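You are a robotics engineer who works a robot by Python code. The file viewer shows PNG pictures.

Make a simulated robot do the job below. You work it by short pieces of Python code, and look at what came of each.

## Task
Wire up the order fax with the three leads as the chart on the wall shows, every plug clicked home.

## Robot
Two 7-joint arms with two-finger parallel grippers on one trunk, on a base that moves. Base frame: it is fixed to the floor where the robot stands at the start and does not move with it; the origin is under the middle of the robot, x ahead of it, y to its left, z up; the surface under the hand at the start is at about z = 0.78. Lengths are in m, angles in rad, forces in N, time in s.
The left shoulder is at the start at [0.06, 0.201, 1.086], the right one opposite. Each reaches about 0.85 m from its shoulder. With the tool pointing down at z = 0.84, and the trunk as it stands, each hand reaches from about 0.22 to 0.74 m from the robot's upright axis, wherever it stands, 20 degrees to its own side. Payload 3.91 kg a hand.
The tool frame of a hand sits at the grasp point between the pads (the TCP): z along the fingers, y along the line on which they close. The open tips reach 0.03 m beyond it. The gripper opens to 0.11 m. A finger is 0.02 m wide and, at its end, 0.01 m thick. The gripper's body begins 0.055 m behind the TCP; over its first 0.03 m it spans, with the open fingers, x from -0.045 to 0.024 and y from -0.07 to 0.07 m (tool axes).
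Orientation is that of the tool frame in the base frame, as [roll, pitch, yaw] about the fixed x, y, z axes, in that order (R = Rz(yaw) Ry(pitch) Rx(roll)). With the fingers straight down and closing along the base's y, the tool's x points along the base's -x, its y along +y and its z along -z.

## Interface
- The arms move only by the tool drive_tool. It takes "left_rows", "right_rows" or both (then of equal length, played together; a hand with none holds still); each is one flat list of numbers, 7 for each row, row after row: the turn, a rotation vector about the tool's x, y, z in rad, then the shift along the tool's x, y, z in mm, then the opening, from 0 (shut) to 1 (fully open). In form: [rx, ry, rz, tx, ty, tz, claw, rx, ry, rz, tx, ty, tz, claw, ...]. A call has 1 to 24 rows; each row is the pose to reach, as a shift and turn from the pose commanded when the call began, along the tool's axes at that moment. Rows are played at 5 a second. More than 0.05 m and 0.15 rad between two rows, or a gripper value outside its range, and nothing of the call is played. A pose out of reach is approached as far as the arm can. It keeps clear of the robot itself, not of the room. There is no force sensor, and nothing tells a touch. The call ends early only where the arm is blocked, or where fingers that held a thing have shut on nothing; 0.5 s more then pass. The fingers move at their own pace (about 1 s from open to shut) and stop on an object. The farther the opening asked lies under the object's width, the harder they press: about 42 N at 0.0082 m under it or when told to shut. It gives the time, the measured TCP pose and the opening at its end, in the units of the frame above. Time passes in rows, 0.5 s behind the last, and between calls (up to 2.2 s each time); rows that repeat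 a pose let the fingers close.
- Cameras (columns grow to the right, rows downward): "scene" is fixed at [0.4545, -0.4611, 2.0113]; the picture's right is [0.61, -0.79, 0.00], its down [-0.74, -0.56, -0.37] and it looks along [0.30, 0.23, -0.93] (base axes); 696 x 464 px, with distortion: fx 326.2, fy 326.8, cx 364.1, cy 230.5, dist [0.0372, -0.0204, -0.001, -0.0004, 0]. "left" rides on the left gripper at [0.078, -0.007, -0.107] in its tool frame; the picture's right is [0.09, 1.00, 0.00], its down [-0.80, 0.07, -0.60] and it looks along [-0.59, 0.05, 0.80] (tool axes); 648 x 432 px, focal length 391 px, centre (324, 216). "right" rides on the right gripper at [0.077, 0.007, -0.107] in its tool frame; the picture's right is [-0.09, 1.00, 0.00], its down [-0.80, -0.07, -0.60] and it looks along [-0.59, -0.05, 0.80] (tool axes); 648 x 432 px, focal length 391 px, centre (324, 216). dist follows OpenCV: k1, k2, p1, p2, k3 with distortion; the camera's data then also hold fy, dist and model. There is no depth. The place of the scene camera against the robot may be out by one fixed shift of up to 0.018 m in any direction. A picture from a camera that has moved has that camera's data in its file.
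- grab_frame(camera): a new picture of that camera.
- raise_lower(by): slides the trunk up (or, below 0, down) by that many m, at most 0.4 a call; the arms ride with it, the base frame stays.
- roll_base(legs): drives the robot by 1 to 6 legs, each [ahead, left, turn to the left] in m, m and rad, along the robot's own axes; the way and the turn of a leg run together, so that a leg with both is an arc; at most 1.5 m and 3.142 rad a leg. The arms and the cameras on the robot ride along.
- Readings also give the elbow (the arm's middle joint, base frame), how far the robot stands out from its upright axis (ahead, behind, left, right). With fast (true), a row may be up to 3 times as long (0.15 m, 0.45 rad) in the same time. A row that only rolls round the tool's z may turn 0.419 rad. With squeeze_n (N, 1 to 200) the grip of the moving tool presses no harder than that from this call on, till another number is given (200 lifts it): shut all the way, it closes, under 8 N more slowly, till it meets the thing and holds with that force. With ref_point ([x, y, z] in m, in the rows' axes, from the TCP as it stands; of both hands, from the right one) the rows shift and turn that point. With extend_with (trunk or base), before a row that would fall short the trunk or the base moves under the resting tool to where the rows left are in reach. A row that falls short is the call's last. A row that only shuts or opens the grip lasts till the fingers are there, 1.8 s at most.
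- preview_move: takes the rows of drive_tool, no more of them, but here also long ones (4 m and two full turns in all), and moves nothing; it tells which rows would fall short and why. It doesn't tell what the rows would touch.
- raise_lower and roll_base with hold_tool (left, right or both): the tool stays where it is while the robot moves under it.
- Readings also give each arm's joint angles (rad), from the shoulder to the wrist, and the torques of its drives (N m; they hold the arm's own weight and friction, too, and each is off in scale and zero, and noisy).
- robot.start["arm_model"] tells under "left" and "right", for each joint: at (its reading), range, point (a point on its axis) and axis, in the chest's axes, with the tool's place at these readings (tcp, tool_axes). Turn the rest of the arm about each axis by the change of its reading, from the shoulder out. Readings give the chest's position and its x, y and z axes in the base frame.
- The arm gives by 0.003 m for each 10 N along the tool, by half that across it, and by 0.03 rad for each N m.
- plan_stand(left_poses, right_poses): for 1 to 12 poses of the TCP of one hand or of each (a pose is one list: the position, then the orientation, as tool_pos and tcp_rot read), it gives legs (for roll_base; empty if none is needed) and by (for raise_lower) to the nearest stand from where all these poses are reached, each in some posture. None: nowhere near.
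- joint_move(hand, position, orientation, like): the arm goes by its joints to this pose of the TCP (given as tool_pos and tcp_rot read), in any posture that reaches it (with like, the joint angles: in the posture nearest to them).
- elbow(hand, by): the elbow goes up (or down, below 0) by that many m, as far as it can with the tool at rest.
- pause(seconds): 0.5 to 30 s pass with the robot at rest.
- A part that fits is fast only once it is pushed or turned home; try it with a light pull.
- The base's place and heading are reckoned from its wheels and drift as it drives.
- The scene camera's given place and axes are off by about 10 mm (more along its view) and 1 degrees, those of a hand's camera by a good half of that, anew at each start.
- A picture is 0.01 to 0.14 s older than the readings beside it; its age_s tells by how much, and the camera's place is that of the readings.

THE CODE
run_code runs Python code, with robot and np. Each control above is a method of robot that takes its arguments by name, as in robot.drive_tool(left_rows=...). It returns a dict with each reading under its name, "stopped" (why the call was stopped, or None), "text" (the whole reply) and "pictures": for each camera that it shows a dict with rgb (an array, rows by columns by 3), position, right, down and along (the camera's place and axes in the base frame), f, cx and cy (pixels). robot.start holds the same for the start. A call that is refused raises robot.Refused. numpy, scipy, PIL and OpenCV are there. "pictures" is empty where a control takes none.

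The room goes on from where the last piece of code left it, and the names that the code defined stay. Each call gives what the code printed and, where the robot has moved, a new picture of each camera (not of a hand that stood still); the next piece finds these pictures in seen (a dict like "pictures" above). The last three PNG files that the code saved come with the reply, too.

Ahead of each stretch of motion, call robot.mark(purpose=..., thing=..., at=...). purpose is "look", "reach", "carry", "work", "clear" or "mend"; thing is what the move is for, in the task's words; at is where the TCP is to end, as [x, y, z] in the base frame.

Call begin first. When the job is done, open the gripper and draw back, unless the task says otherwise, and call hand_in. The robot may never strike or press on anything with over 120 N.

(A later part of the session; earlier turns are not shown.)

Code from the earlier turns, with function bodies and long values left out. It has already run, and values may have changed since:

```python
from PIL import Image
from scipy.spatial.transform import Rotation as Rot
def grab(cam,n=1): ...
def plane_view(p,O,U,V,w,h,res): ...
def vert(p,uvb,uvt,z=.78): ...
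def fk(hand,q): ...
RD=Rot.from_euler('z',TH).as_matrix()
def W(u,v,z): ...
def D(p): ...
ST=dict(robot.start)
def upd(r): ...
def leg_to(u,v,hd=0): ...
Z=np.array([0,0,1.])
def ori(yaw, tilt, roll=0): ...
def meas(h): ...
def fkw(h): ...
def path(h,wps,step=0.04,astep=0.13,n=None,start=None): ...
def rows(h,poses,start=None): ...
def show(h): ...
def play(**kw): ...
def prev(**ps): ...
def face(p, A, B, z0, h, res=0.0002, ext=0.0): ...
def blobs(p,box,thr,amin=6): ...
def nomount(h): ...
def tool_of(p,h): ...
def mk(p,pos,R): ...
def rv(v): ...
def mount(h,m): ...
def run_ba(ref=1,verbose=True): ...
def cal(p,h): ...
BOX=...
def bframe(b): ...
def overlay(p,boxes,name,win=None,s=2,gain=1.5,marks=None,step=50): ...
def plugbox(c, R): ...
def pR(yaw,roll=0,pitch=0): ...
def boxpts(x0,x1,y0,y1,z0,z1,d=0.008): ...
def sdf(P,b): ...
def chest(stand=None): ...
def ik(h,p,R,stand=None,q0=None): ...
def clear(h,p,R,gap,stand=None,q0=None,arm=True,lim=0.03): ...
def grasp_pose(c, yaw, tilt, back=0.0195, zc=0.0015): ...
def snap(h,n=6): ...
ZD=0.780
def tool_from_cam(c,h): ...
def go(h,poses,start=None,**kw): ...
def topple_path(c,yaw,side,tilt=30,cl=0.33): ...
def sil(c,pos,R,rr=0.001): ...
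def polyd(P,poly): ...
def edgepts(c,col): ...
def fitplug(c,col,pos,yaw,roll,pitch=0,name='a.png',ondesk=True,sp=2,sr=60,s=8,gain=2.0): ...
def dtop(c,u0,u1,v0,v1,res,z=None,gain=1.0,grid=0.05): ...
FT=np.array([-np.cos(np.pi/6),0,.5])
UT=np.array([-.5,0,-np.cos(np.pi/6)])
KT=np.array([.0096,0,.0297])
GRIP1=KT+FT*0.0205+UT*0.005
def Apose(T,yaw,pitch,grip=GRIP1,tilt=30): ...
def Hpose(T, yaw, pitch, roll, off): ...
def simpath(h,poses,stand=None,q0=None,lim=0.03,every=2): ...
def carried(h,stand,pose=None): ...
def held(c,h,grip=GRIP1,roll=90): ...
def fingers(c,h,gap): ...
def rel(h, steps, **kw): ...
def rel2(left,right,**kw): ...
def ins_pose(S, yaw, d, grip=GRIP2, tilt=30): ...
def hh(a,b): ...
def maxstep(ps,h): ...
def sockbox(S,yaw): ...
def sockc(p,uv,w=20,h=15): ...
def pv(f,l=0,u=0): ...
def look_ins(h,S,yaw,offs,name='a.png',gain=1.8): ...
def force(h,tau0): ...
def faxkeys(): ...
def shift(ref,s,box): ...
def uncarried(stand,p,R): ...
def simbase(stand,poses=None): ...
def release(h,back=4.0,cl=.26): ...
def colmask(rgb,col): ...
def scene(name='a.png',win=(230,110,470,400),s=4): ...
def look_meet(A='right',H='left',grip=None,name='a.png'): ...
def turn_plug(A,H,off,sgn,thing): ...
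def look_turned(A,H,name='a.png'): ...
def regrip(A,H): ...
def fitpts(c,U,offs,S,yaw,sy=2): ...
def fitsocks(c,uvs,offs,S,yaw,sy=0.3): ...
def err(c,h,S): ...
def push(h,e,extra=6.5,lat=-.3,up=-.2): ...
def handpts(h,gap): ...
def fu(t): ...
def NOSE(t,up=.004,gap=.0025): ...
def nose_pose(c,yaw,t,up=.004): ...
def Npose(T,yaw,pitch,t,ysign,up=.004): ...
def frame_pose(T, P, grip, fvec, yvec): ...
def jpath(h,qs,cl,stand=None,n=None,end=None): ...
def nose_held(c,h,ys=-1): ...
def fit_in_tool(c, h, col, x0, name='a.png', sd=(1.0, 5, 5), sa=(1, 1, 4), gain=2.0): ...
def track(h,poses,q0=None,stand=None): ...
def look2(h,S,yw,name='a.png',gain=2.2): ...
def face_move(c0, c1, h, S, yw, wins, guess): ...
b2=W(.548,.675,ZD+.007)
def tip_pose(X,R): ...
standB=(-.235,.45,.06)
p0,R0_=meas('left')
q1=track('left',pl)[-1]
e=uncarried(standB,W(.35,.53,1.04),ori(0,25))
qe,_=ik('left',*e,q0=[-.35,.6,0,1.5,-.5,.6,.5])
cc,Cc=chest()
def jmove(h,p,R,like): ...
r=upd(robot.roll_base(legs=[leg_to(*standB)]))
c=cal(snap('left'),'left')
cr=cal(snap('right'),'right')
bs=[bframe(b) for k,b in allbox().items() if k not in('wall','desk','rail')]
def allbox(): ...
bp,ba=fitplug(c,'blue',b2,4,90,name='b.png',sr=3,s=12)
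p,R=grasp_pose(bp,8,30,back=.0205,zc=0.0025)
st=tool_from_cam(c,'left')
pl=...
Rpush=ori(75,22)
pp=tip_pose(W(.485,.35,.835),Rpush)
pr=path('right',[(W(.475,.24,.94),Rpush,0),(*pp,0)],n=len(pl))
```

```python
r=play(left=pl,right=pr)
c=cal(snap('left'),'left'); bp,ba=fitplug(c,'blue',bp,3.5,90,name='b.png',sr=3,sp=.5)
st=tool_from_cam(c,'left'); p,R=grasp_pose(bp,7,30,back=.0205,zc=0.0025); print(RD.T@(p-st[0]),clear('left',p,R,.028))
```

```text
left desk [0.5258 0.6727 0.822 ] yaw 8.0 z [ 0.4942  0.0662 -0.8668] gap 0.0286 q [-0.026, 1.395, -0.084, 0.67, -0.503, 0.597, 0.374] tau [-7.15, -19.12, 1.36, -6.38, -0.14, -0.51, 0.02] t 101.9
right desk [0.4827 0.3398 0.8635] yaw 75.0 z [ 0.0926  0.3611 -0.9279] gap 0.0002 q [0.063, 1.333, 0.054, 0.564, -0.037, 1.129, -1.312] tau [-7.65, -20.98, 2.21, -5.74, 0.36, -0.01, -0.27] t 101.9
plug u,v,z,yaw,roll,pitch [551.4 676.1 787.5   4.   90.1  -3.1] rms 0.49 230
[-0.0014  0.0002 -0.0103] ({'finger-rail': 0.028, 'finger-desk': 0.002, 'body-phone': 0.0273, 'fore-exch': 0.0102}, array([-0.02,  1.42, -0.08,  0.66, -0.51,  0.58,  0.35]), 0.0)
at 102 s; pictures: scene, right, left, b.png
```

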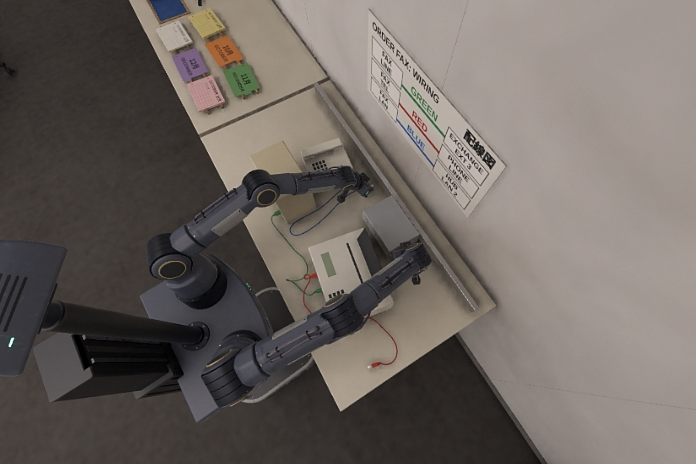

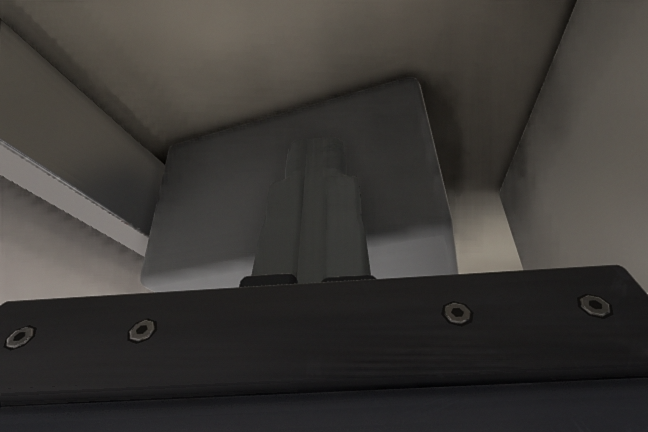

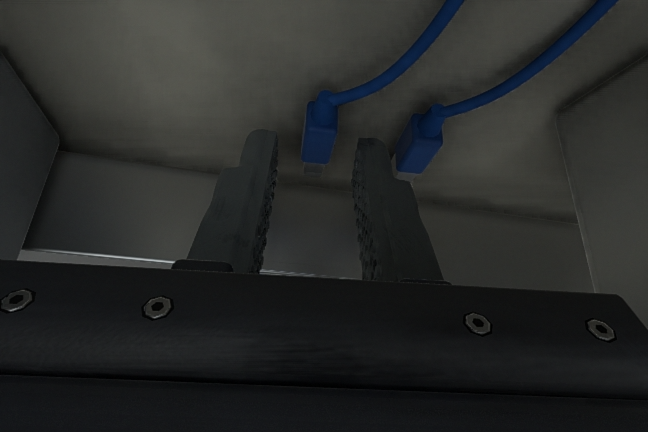

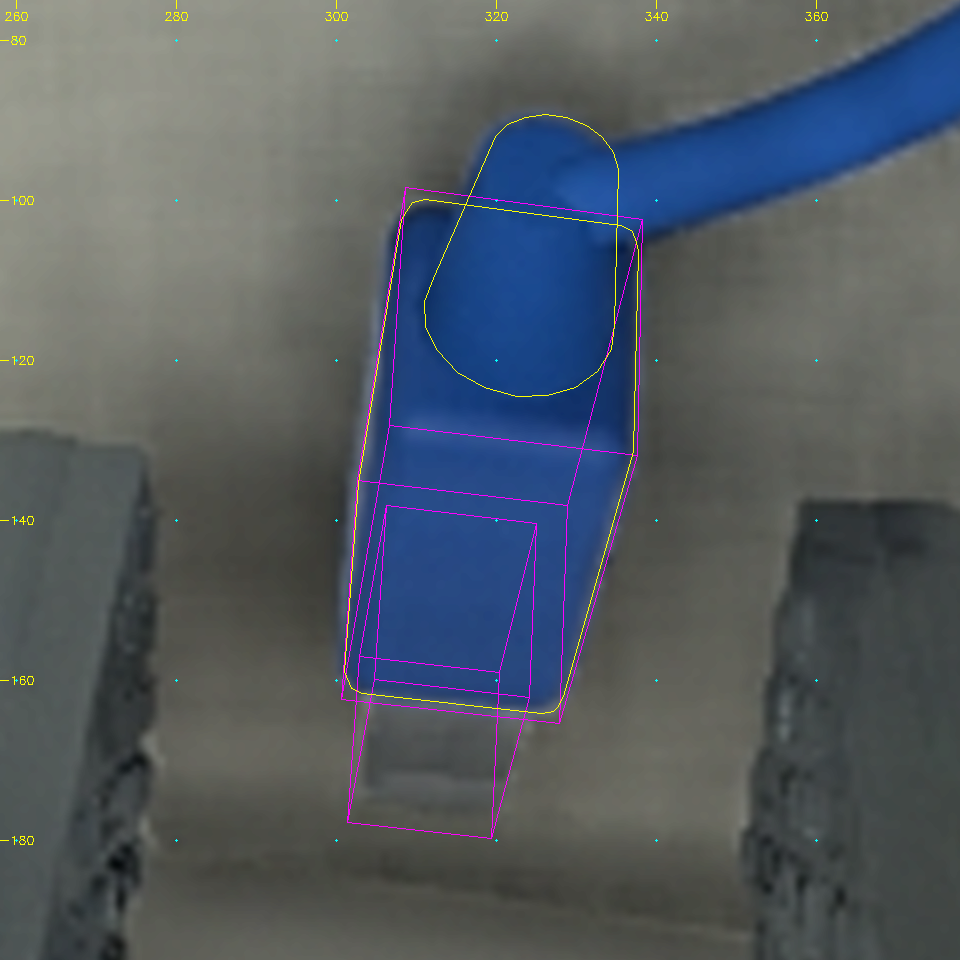

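```python
p,R=grasp_pose(bp,8,30,back=.021,zc=0.0025)
go('left',[(p+Z*.003,R,.23),(p,R,.22),(p,R,0)],st); assert .009<ST['left_finger_gap']<.0125
c=cal(snap('left'),'left'); overlay(c,plugbox(*held(c,'left')),'b.png',(260,100,380,220),6,2.2,step=20)
p,R=meas('left'); tauR=np.array(ST['right_joint torques']); pr0=meas('right')
pl=path('left',[(p+Z*.05-RD[:,0]*.01,R,0),(W(.45,.64,.97),ori(5,30),0)])
pr=[(pr0[0]+RD[:,1]*.024*(i+1)/len(pl),pr0[1],0) for i in range(len(pl))]
robot.mark(purpose='work',thing='hub: slide it clear of the fax, with the blue plug lifted',at=(pr0[0]+RD[:,1]*.118).tolist())
r=play(left=pl,right=pr); print('force',force('right',tauR))
s=grab('scene',8); cs=cal(s,'scene'); overlay(cs,[bframe(BOX['hub'])],'a.png',(330,160,450,280),8,1.3,step=20);
```

```text
left desk [0.5242 0.6714 0.813 ] yaw 8.1 z [ 0.4937  0.0759 -0.8663] gap 0.0108 q [-0.028, 1.41, -0.098, 0.677, -0.51, 0.574, 0.389] tau [-7.76, -18.69, 1.19, -6.05, -0.14, -0.49, 0.08] t 103.2
left desk [0.4502 0.6419 0.9699] yaw 5.0 z [ 0.5001  0.0347 -0.8653] gap 0.0107 q [-0.188, 0.915, -0.106, 1.211, -0.557, 0.588, 0.482] tau [-6.07, -15.33, 2.24, -6.18, -0.09, -0.47, 0.0] t 105.0
right desk [0.4807 0.3625 0.8635] yaw 75.2 z [ 0.0923  0.3621 -0.9275] gap 0.0002 q [0.028, 1.346, 0.054, 0.56, -0.038, 1.121, -1.281] tau [-9.27, -20.09, 3.06, -5.04, 0.8, -0.54, -0.21] t 105.0
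force [ 4.4 -1.2 -1.9]
at 105 s; pictures: scene, right, left, b.png, a.png
```

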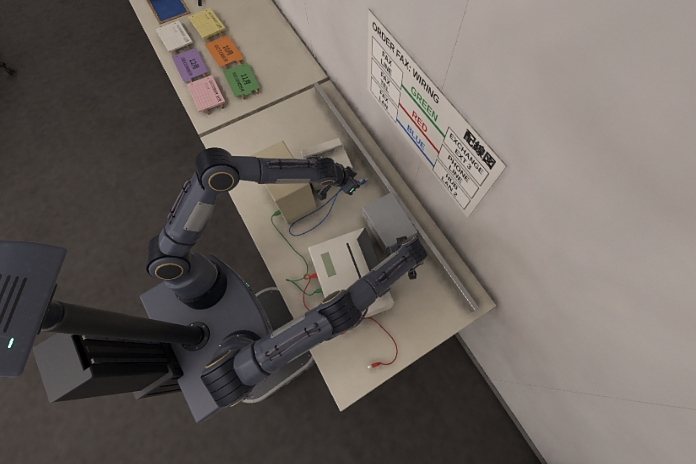

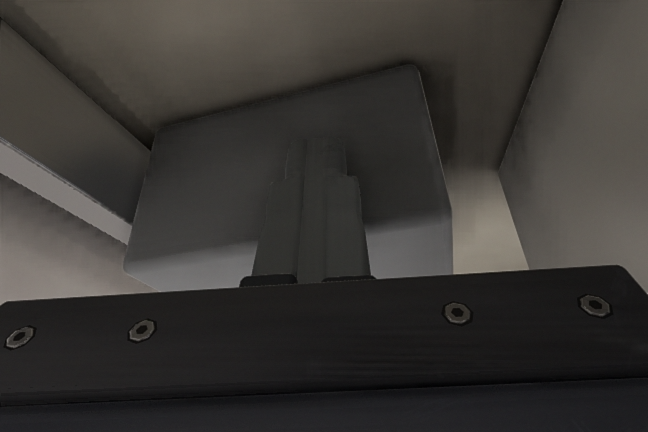

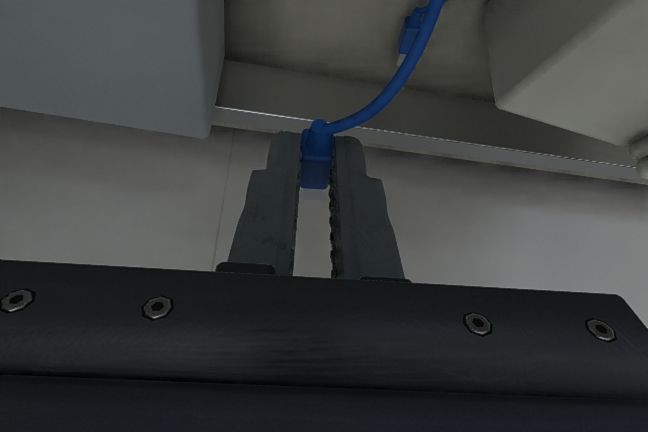

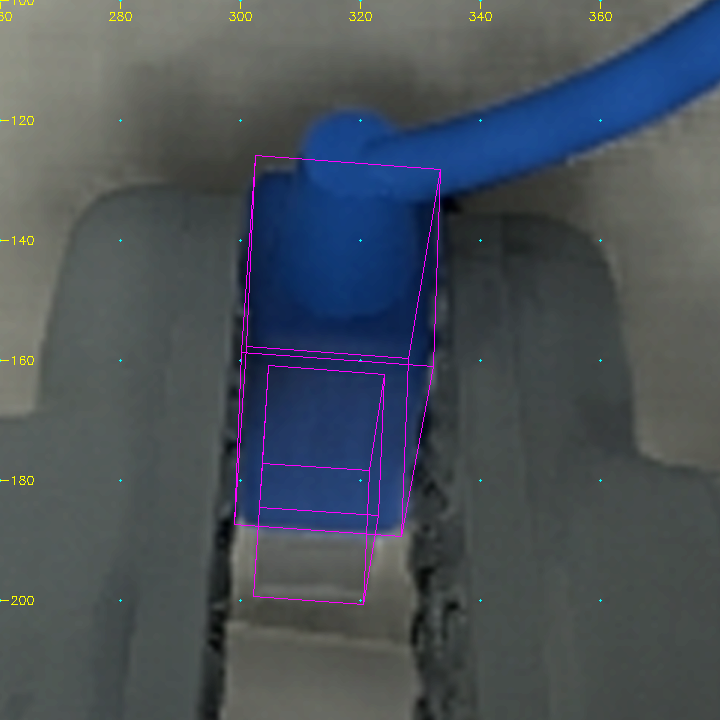

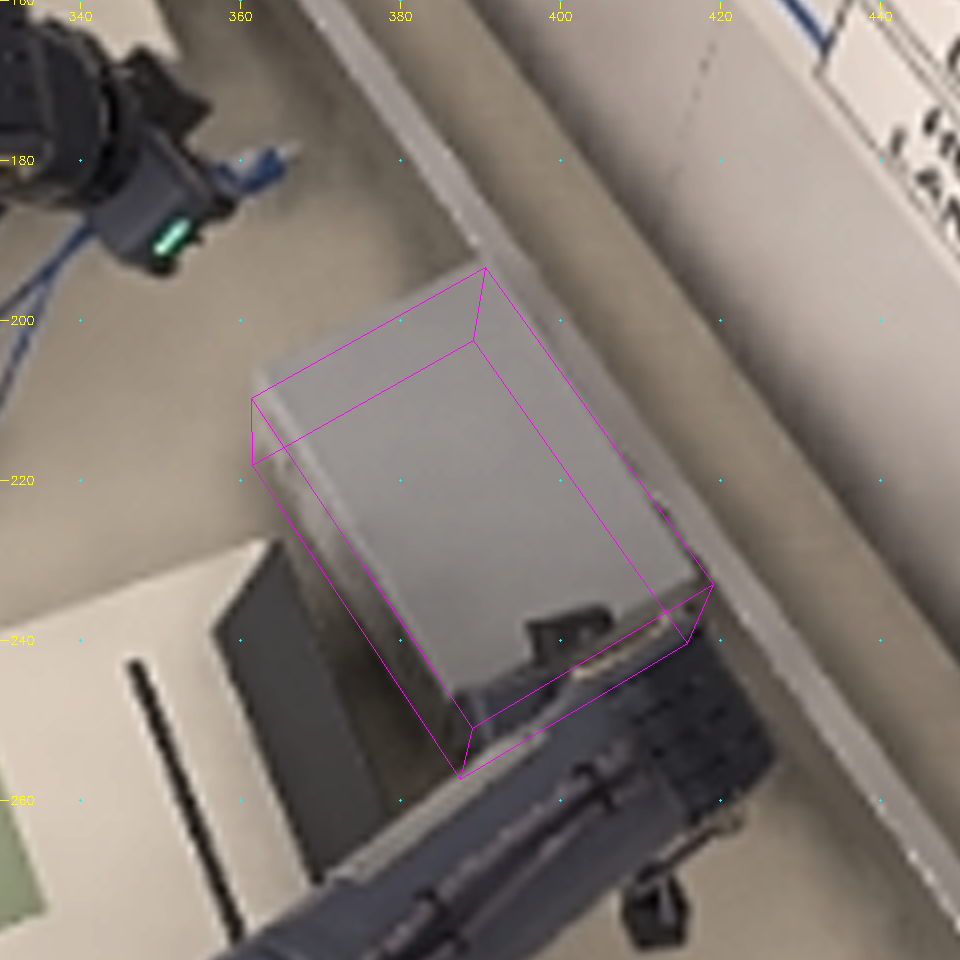

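```python
T=W(0.19,0.53,1.05); YW,PT_=-80,15; ap=Apose(T,YW,PT_)
pl=path('left',[(W(.33,.60,1.05),ori(-30,36),0),(*ap,0)]); n=len(pl); pr0=meas('right')
pr=[(pr0[0]+(RD[:,1]*.097+RD[:,0]*.002)*min(1,(i+1)/(n-2)),pr0[1],0) for i in range(n)]
print(n,maxstep(pl,'left')); BOX['hub'][1]=.60; q=simpath('left',pl); simpath('right',pr,every=4); BOX['hub'][1]=.58; print(np.round([hh(a,b) for a,b in zip(pl,pr)],3)); prev(left=pl,right=pr)
```

```text
14 (np.float64(0.027825613842481306), 0.12300470979118167)
1 [0.414 0.629 0.994] {} [-0.14  0.78 -0.01  1.39 -0.57  0.51  0.32] 0.0
3 [0.373 0.615 1.021] {} [-0.05  0.64  0.14  1.56 -0.55  0.47  0.11] 0.0
5 [0.329 0.6   1.049] {} [ 0.12  0.51  0.35  1.7  -0.47  0.48 -0.17] 0.0
7 [0.288 0.589 1.055] {} [ 0.38  0.48  0.63  1.79 -0.32  0.51 -0.53] 0.0
9 [0.249 0.579 1.06 ] {} [ 0.59  0.49  0.86  1.86 -0.21  0.59 -0.83] 0.0
11 [0.215 0.57  1.064] {} [ 0.74  0.51  1.02  1.9  -0.15  0.69 -1.04] 0.0
13 [0.184 0.562 1.068] {} [ 0.83  0.54  1.13  1.93 -0.12  0.78 -1.19] 0.0
3 [0.481 0.395 0.864] {} [-0.02  1.39  0.05  0.51 -0.04  1.13 -1.23] 0.0
7 [0.482 0.427 0.864] {} [-0.07  1.44  0.05  0.44 -0.04  1.15 -1.18] 0.0
11 [0.483 0.459 0.864] {'finger-hub': 0.0181, 'body-fax': 0.0289, 'body-tray': 0.0279} [-0.12  1.51  0.04  0.33 -0.05  1.19 -1.14] 0.0
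13 [0.483 0.459 0.864] {'finger-hub': 0.0181, 'body-fax': 0.0289, 'body-tray': 0.0279} [-0.12  1.51  0.04  0.33 -0.05  1.19 -1.14] 0.0
[0.211 0.208 0.207 0.2   0.198 0.195 0.194 0.196 0.199 0.204 0.211 0.22  0.233 0.247]
every row is in reach
at 105 s; pictures: scene
```

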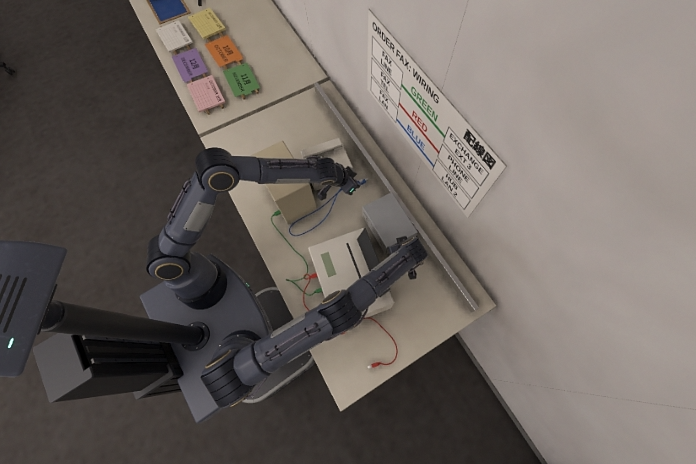

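```python
r=play(left=pl,right=pr)
s=grab('scene',8); cs=cal(s,'scene'); overlay(cs,[bframe(BOX['hub'])],'a.png',(300,140,440,280),7,1.3,step=20)
# right hand: out from behind the tray to face the nose, camera below
Hp=Hpose(T,YW,PT_,180,.035); p0,R0_=meas('right')
pr=path('right',[(p0-RD[:,1]*.03+Z*.01,R0_,0),(W(.44,.36,1.04),ori(72,35),.1),(W(.30,.36,1.11),ori(85,55),.24),(*Hpose(T,YW,PT_,180,.10),.24),(*Hp,.24)])
print(len(pr),maxstep(pr,'right'),np.round([hh(pl[-1],b) for b in pr],3)); q=simpath('right',pr,every=1); prev(right=pr)
for sg in(1,-1):
    R2_=Hp[1]@rv([0,0,sg*np.pi/2]); print(sg,'camera side',RD.T@R2_[:,0],clear('right',Hp[0],R2_,.008,q0=q))
```

```text
left desk [0.1814 0.5619 1.0677] yaw -80.0 z [ 0.1201 -0.6951 -0.7088] gap 0.0107 q [0.808, 0.517, 1.1, 1.936, -0.075, 0.778, -1.229] tau [-3.66, -9.81, 4.59, -4.5, 0.45, -0.39, 0.08] t 108.3
right desk [0.4835 0.4596 0.8638] yaw 75.2 z [ 0.0938  0.3598 -0.9283] gap 0.0002 q [-0.122, 1.499, 0.044, 0.346, -0.047, 1.178, -1.138] tau [-9.77, -20.98, 2.56, -5.73, 0.93, -0.36, -0.19] t 108.3
17 (np.float64(0.03870139184304601), 0.11673125580446576) [0.254 0.253 0.251 0.247 0.245 0.248 0.248 0.236 0.207 0.184 0.166 0.145 0.128 0.113 0.095 0.067 0.038]
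0 [0.482 0.435 0.876] {'finger-hub': 0.0227} [-0.09  1.44  0.05  0.42 -0.05  1.17 -1.16] 0.0
1 [0.477 0.42  0.898] {'body-tray': 0.0297} [-0.06  1.33  0.07  0.56 -0.03  1.12 -1.18] 0.0
2 [0.47  0.408 0.925] {'body-tray': 0.025} [-0.04  1.23  0.09  0.68 -0.01  1.08 -1.19] 0.0
3 [0.463 0.396 0.954] {'body-tray': 0.021} [-0.02  1.13  0.11  0.77  0.01  1.07 -1.21] 0.0
4 [0.454 0.383 0.985] {} [ 0.01  1.05  0.13  0.85  0.04  1.06 -1.22] 0.0
5 [0.446 0.37  1.017] {} [ 0.04  0.96  0.16  0.91  0.07  1.07 -1.23] 0.0
6 [0.429 0.361 1.044] {} [ 0.08  0.87  0.2   1.01  0.11  1.06 -1.27] 0.0
7 [0.395 0.36  1.062] {} [ 0.15  0.77  0.27  1.16  0.18  1.03 -1.36] 0.0
8 [0.361 0.36  1.08 ] {} [ 0.24  0.68  0.34  1.3   0.26  1.02 -1.46] 0.0
9 [0.326 0.36  1.097] {} [ 0.32  0.6   0.42  1.43  0.35  1.02 -1.56] 0.0
10 [0.295 0.364 1.107] {} [ 0.4   0.55  0.48  1.53  0.44  1.04 -1.67] 0.0
11 [0.271 0.375 1.101] {} [ 0.46  0.56  0.54  1.6   0.52  1.05 -1.78] 0.0
12 [0.249 0.387 1.095] {} [ 0.51  0.59  0.59  1.67  0.58  1.06 -1.89] 0.0
13 [0.227 0.398 1.088] {} [ 0.55  0.63  0.63  1.73  0.62  1.08 -1.98] 0.0
14 [0.212 0.415 1.082] {} [ 0.56  0.68  0.66  1.77  0.65  1.06 -2.05] 0.0
15 [0.206 0.441 1.074] {} [ 0.52  0.71  0.67  1.8   0.67  0.98 -2.06] 0.0
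16 [0.201 0.468 1.067] {} [ 0.47  0.75  0.68  1.82  0.69  0.89 -2.07] 0.0
every row is in reach
1 camera side [-0.9848 -0.1736 -0.    ] ({}, array([ 0.28,  0.67,  0.41,  1.82,  0.88,  1.  , -0.64]), 0.0)
-1 camera side [ 0.9848  0.1736 -0.    ] ({}, array([ 0.78,  1.13,  1.28,  1.82, -0.13,  0.75, -2.98]), 0.0)
at 108 s; pictures: scene, right, left, a.png
```

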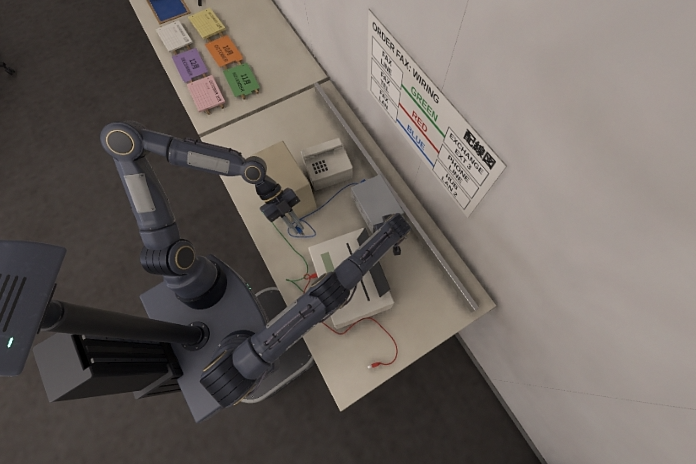

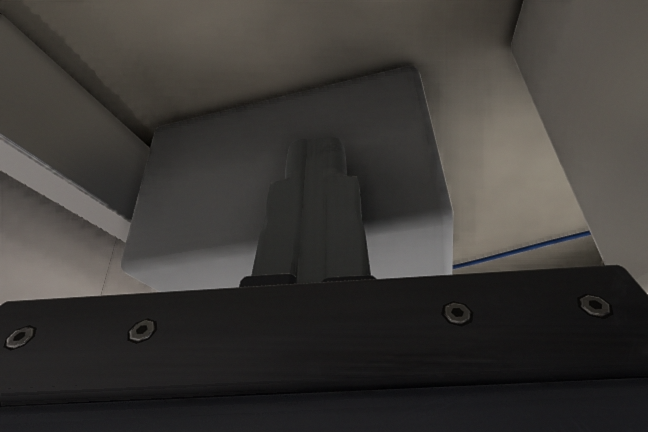

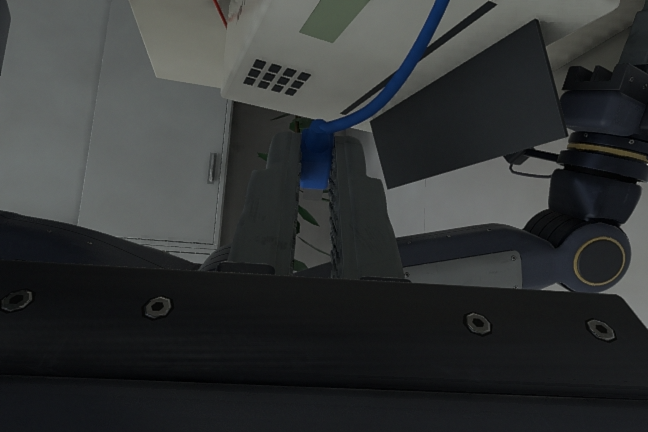

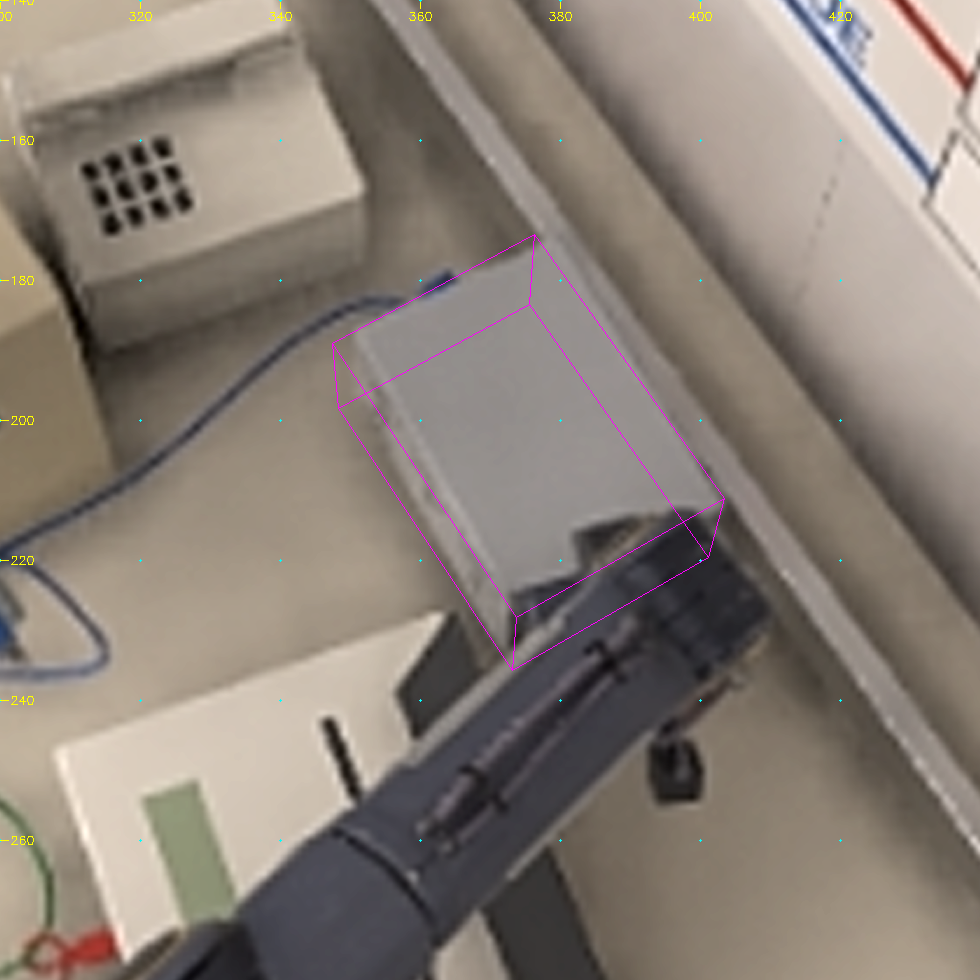

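```python
pr=path('right',[(p0-RD[:,1]*.03+Z*.01,R0_,0),(W(.46,.36,1.04),ori(73,33),.1),(W(.30,.36,1.11),ori(85,55),.24),(*Hpose(T,YW,PT_,180,.10),.24),(*Hp,.24)],step=.043)
print(maxstep(pr,'right'))
robot.mark(purpose='reach',thing='blue lead, first plug: its nose, with the right hand',at=Hp[0].tolist())
r=play(right=pr)
def look_meet(A='right',H='left',name='a.png'):
    ch=cal(snap(H),H); ca=cal(snap(A),A); th,Rh=tool_from_cam(ch,H); ta,Ra=tool_from_cam(ca,A)
    want=plugbox(th+Rh@[0,0,.0647],Rh@np.array([[0,1,0],[0,0,-1],[-1,0,0.]]))
    print('by readings',Rh.T@(held(ca,A)[0]-th)*1000-[0,0,33.2]); a,b=fkw(A),fkw(H); print('by joints',b[1].T@(a[0]+a[1]@GRIP1-b[0])*1000-[0,0,33.2])
    Image.fromarray(np.hstack([overlay(ch,want,None,(280,60,360,170),8,2.0,step=10),overlay(ca,plugbox(*held(ca,A)),None,(280,110,360,220),8,2.0,step=10)])).save(name); return ch,ca
ch,ca=look_meet('left','right')
```

```text
(np.float64(0.04277002513125584), 0.11935168487236693)
right desk [0.2    0.4699 1.0656] yaw 99.5 z [-0.1599  0.9534 -0.2559] gap 0.026 q [0.468, 0.74, 0.677, 1.827, 0.702, 0.888, -2.08] tau [-5.14, -13.09, 5.06, -3.4, 0.68, 0.66, -0.16] t 112.5
by readings [-0.4326  1.7018 31.5902]
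by joints [-0.9719  1.9522 30.0482]
at 113 s; pictures: scene, right, a.png
```

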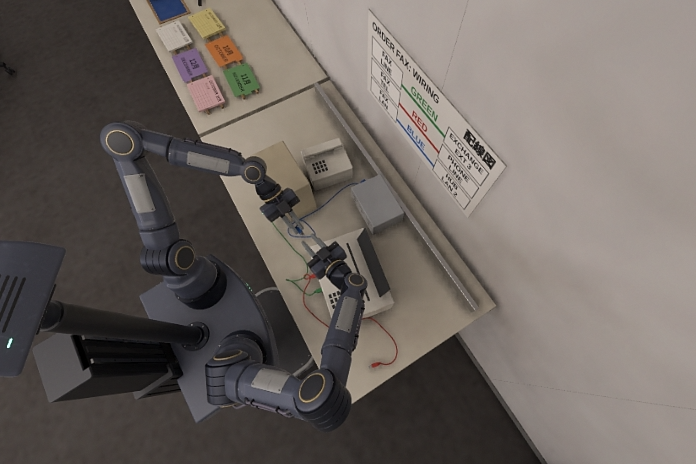

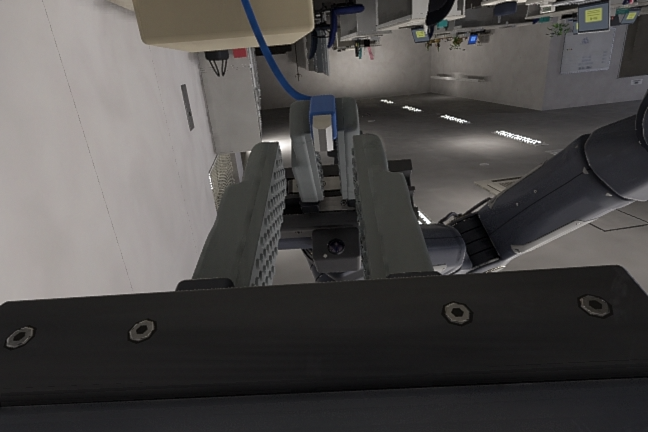

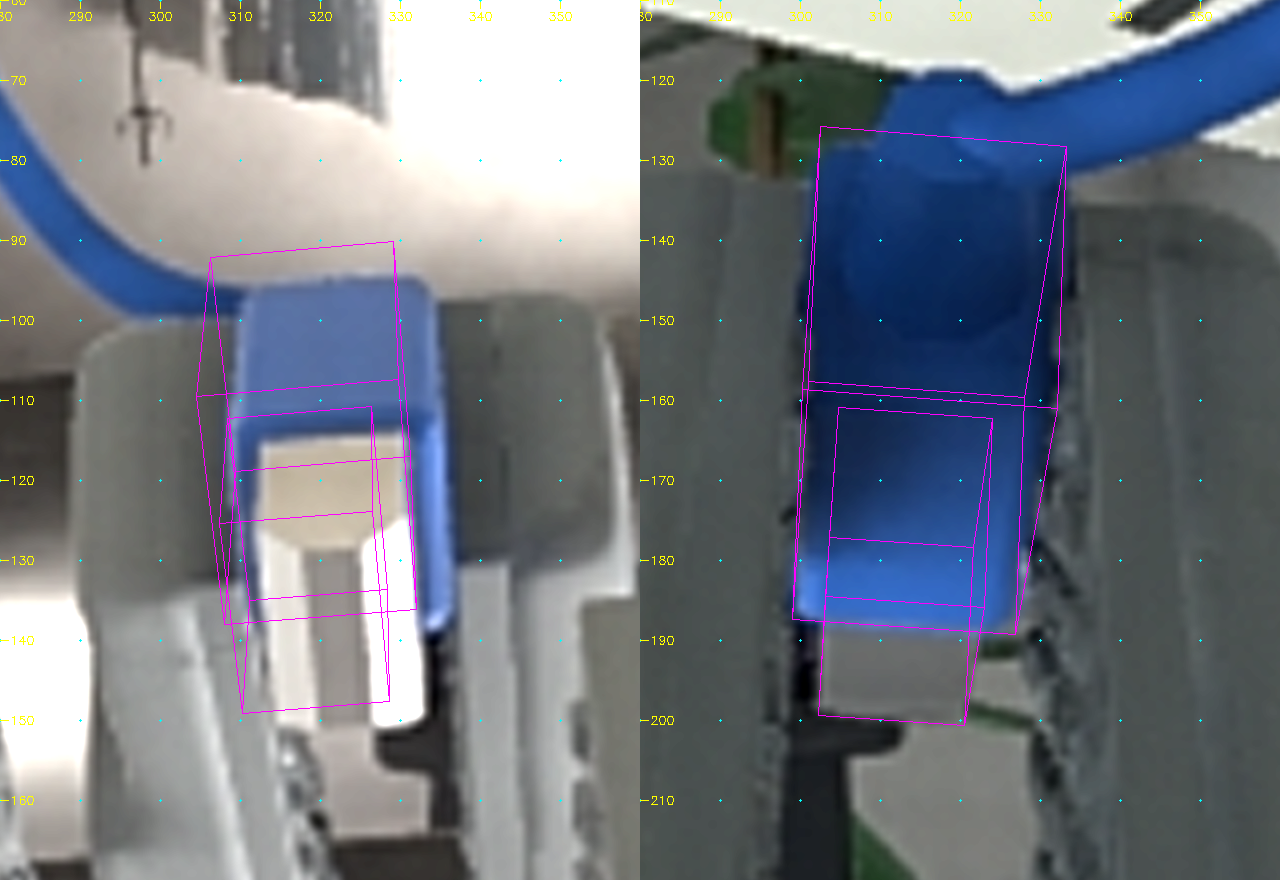

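```python
GRIP2=KT+FT*0.020+UT*0.0094
turn_plug('left','right',(-1.2,1.9,30.8),+1,'blue lead, first plug'); ch,ca=look_turned('left','right'); x=fit_in_tool(ca,'left','blue',np.zeros(3),name='b.png')
```

```text
right desk [0.1951 0.4996 1.059 ] yaw 99.9 z [-0.1652  0.9506 -0.2627] gap 0.0067 q [0.412, 0.784, 0.691, 1.843, 0.719, 0.798, -2.091] tau [-5.0, -13.58, 5.48, -3.39, 0.71, 0.54, -0.21] t 113.9
left desk [0.1837 0.5608 1.0613] yaw -80.0 z [ 0.119  -0.6939 -0.7102] gap 0.0286 q [0.798, 0.527, 1.086, 1.941, -0.086, 0.764, -1.225] tau [-3.4, -10.13, 4.95, -4.34, 0.5, -0.3, 0.03] t 116.2
right desk [0.1953 0.4997 1.0593] yaw 10.5 z [-0.1651  0.9524 -0.2563] gap 0.0067 q [0.188, 0.696, 0.377, 1.841, 0.958, 0.944, -0.689] tau [-4.71, -13.05, 4.66, -3.36, 0.78, 0.71, -0.21] t 116.2
offset [-0.26  0.29  2.15  0.12 -0.5  -0.52] rms 0.56 186
at 116 s; pictures: scene, right, left, a.png, b.png
```

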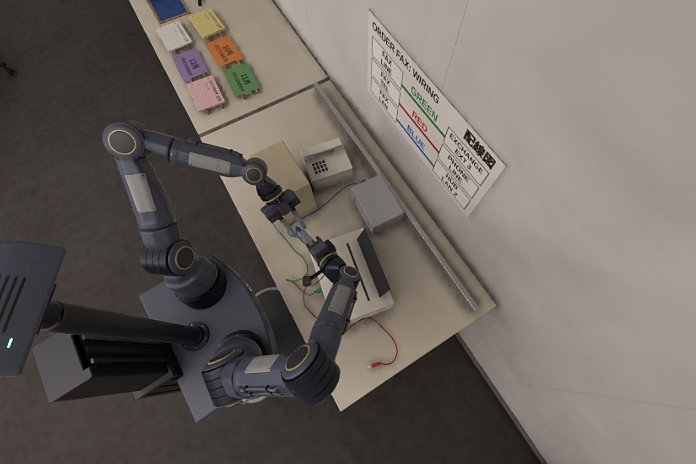

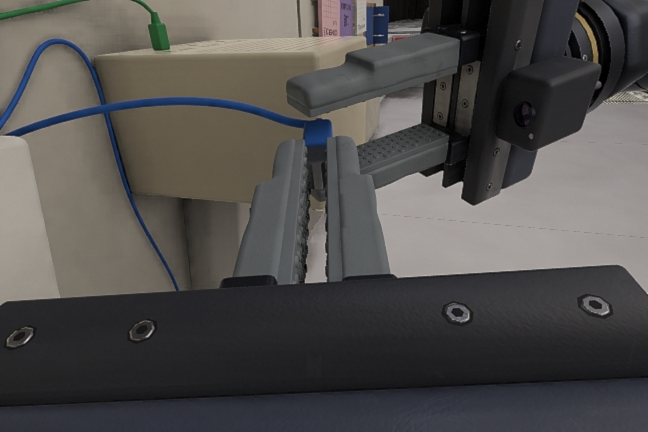

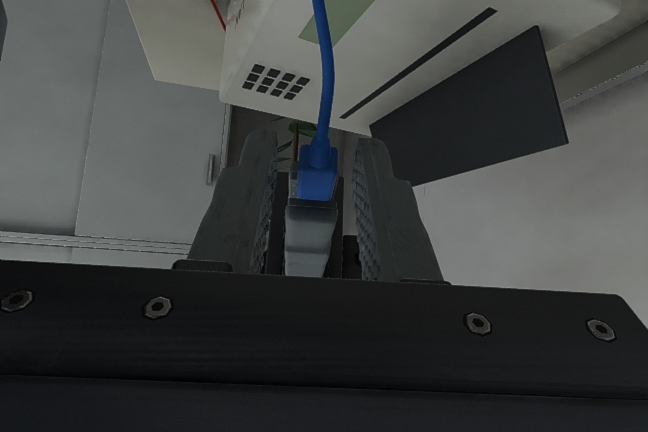

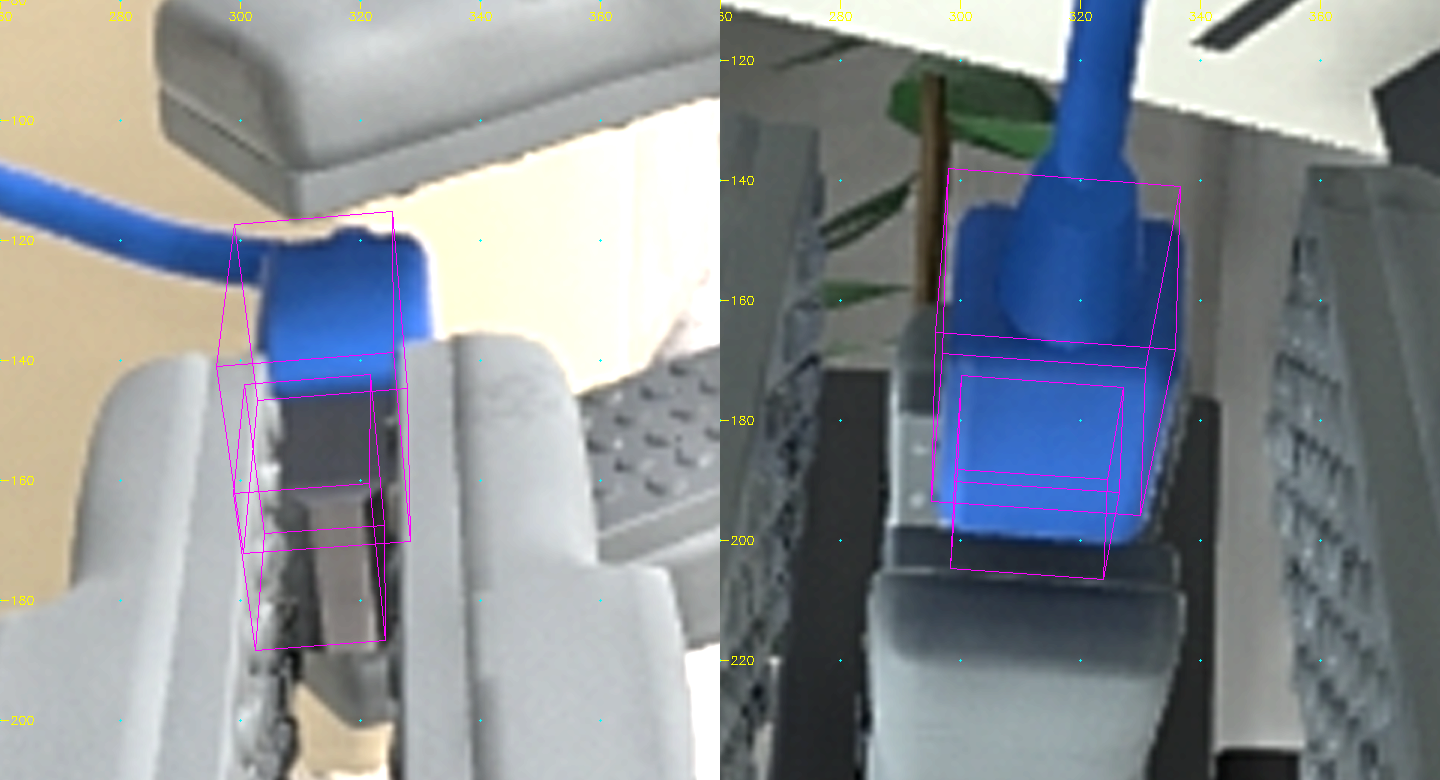

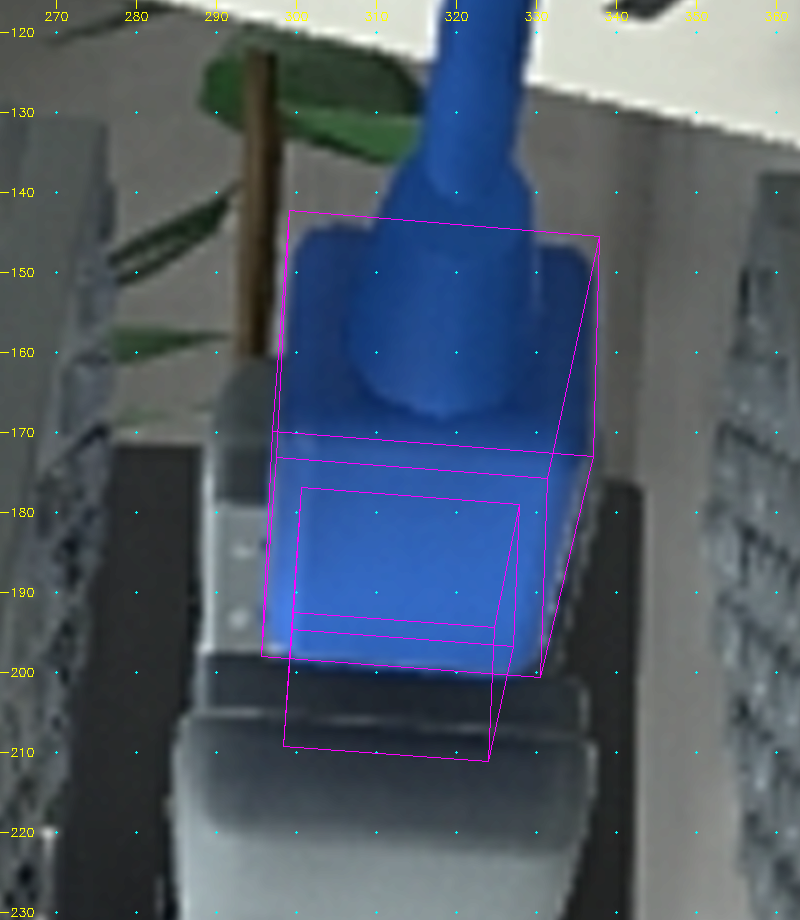

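```python
regrip('left','right'); GRIP2=KT+FT*0.0205+UT*0.0112
BOX['hub']=[.447,.580,-1.7,.135,.2,ZD,.8634]
S_HUB=W(.447,.580,.8205); pA=ins_pose(S_HUB,-1,.025); pl0=meas('left'); n=16
pr=path('right',[(Hp[0],Hp[1]@rv([0,0,np.pi/2]),.22),(W(.13,.28,1.10),Hp[1],.24)],n=n,step=.02,astep=.14)
pl=[(*pl0,0)]*2+path('left',[(W(.26,.585,1.04),ori(-35,36),0),(W(.34,.59,.95),ori(-5,30),0),(*pA,0)],n=n-2)
print(maxstep(pl,'left'),maxstep(pr,'right'),np.round([hh(a,b) for a,b in zip(pl,pr)],3)); simpath('left',pl,every=1); simpath('right',pr,every=4); prev(left=pl,right=pr)
```

```text
left desk [0.1838 0.5611 1.0617] yaw -79.8 z [ 0.1215 -0.6956 -0.7081] gap 0.0129 q [0.798, 0.527, 1.087, 1.939, -0.084, 0.764, -1.225] tau [-3.58, -9.89, 4.93, -3.62, 0.53, -0.21, 0.04] t 116.9
right desk [0.1947 0.4991 1.0597] yaw 10.9 z [-0.1666  0.9516 -0.2582] gap 0.0219 q [0.188, 0.695, 0.375, 1.84, 0.956, 0.948, -0.688] tau [-4.74, -13.68, 4.47, -3.39, 0.71, 0.75, -0.21] t 117.7
(np.float64(0.034979473556261735), 0.14004960953299786) (np.float64(0.01670887806592003), 0.12861971342505224) [0.022 0.035 0.049 0.064 0.085 0.104 0.116 0.134 0.15  0.17  0.187 0.199 0.22  0.241 0.263 0.286]
0 [0.183 0.561 1.062] {} [ 0.79  0.54  1.08  1.93 -0.09  0.77 -1.22] 0.0
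1 [0.183 0.561 1.062] {} [ 0.79  0.54  1.08  1.93 -0.09  0.77 -1.22] 0.0
2 [0.193 0.564 1.059] {} [ 0.76  0.51  1.03  1.94 -0.1   0.7  -1.14] 0.0
3 [0.204 0.567 1.056] {} [ 0.71  0.47  0.97  1.95 -0.11  0.63 -1.05] 0.0
4 [0.215 0.571 1.053] {} [ 0.64  0.44  0.89  1.96 -0.13  0.57 -0.93] 0.0
5 [0.226 0.574 1.049] {} [ 0.54  0.42  0.79  1.96 -0.18  0.5  -0.79] 0.0
6 [0.239 0.578 1.046] {} [ 0.41  0.39  0.65  1.96 -0.25  0.44 -0.6 ] 0.0
7 [0.252 0.582 1.042] {} [ 0.24  0.38  0.48  1.95 -0.35  0.4  -0.37] 0.0
8 [0.269 0.586 1.03 ] {} [ 0.05  0.41  0.27  1.92 -0.47  0.36 -0.12] 0.0
9 [0.29  0.587 1.007] {} [-0.14  0.5   0.06  1.88 -0.55  0.31  0.11] 0.0
10 [0.31  0.588 0.984] {} [-0.29  0.59 -0.12  1.82 -0.58  0.28  0.29] 0.0
11 [0.33  0.589 0.962] {} [-0.39  0.7  -0.25  1.74 -0.57  0.28  0.44] 0.0
12 [0.346 0.589 0.935] {} [-0.42  0.81 -0.31  1.68 -0.55  0.26  0.53] 0.0
13 [0.358 0.586 0.902] {} [-0.42  0.91 -0.34  1.63 -0.54  0.21  0.57] 0.0
14 [0.37  0.584 0.871] {'body-fax': 0.0166, 'cam-fax': 0.0291} [-0.41  1.01 -0.37  1.57 -0.53  0.17  0.6 ] 0.0
15 [0.381 0.581 0.841] {'body-fax': 0.0121, 'cam-fax': 0.0226} [-0.4   1.1  -0.38  1.5  -0.52  0.14  0.63] 0.0
3 [0.193 0.447 1.071] {} [ 0.3   0.62  0.37  1.85  0.88  1.07 -0.84] 0.0
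7 [0.17  0.388 1.081] {} [ 0.49  0.51  0.42  1.91  0.8   1.18 -1.33] 0.0
11 [0.148 0.329 1.091] {} [ 0.68  0.42  0.46  1.93  0.72  1.33 -1.84] 0.0
15 [0.13 0.28 1.1 ] {} [ 0.84  0.35  0.48  1.92  0.66  1.48 -2.27] 0.0
every row is in reach
at 118 s; pictures: scene, right, left
```

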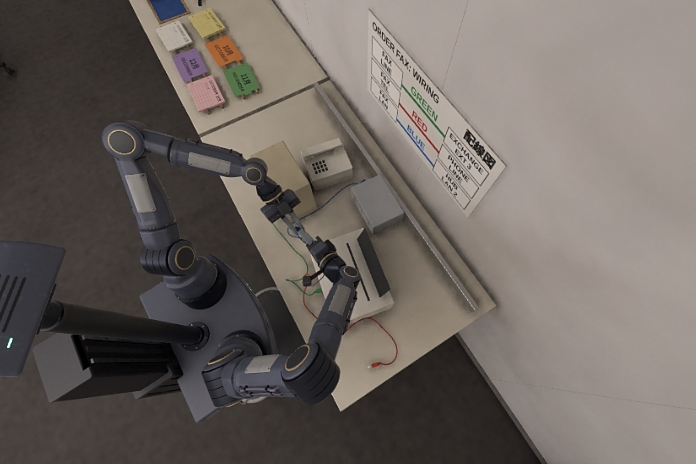

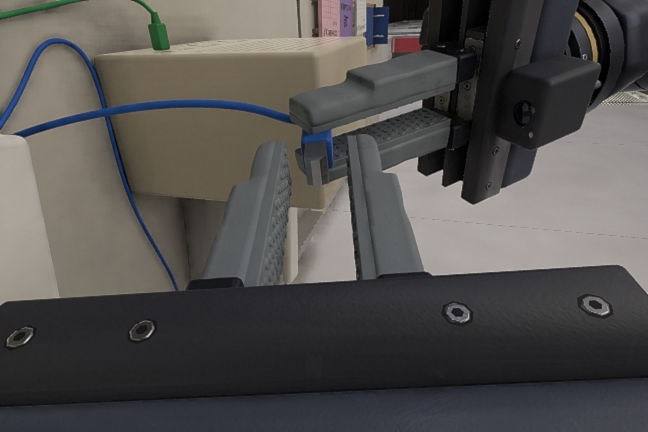

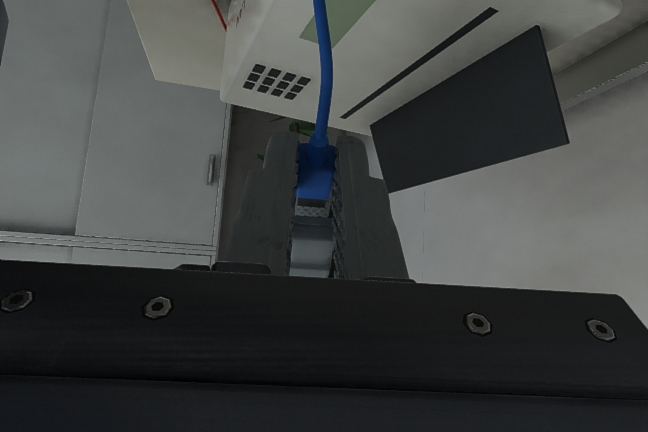

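```python
pA=(pA[0]+RD[:,1]*.002,pA[1])
pl=[(*pl0,0)]*2+path('left',[(W(.26,.585,1.04),ori(-35,36),0),(W(.34,.595,.95),ori(-5,30),0),(*pA,0)],n=n-2)
robot.mark(purpose='carry',thing='blue lead to HUB LAN 2',at=pA[0].tolist())
r=play(left=pl,right=pr)
c=cal(snap('left',8),'left'); overlay(c,plugbox(*held(c,'left',GRIP2,0))+sockbox(S_HUB,-1),'a.png',(270,120,360,240),8,2.2,step=10); x=fit_in_tool(c,'left','blue',np.zeros(3),name=None,sa=(.3,1,.3))
```

```text
left desk [0.3838 0.5813 0.8416] yaw -1.1 z [ 0.5029 -0.0093 -0.8643] gap 0.0128 q [-0.396, 1.094, -0.379, 1.508, -0.548, 0.138, 0.648] tau [-5.52, -15.63, 0.73, -4.78, -0.12, -0.45, 0.01] t 122.0
right desk [0.1291 0.2801 1.099 ] yaw 99.6 z [-0.1608  0.9537 -0.254 ] gap 0.0245 q [0.853, 0.344, 0.492, 1.932, 0.665, 1.47, -2.272] tau [-3.17, -11.83, 3.2, -3.53, 0.81, 0.76, -0.17] t 122.0
offset [-0.27  0.11 -0.07 -0.01 -2.52 -0.02] rms 0.63 233
at 122 s; pictures: scene, right, left, a.png
```

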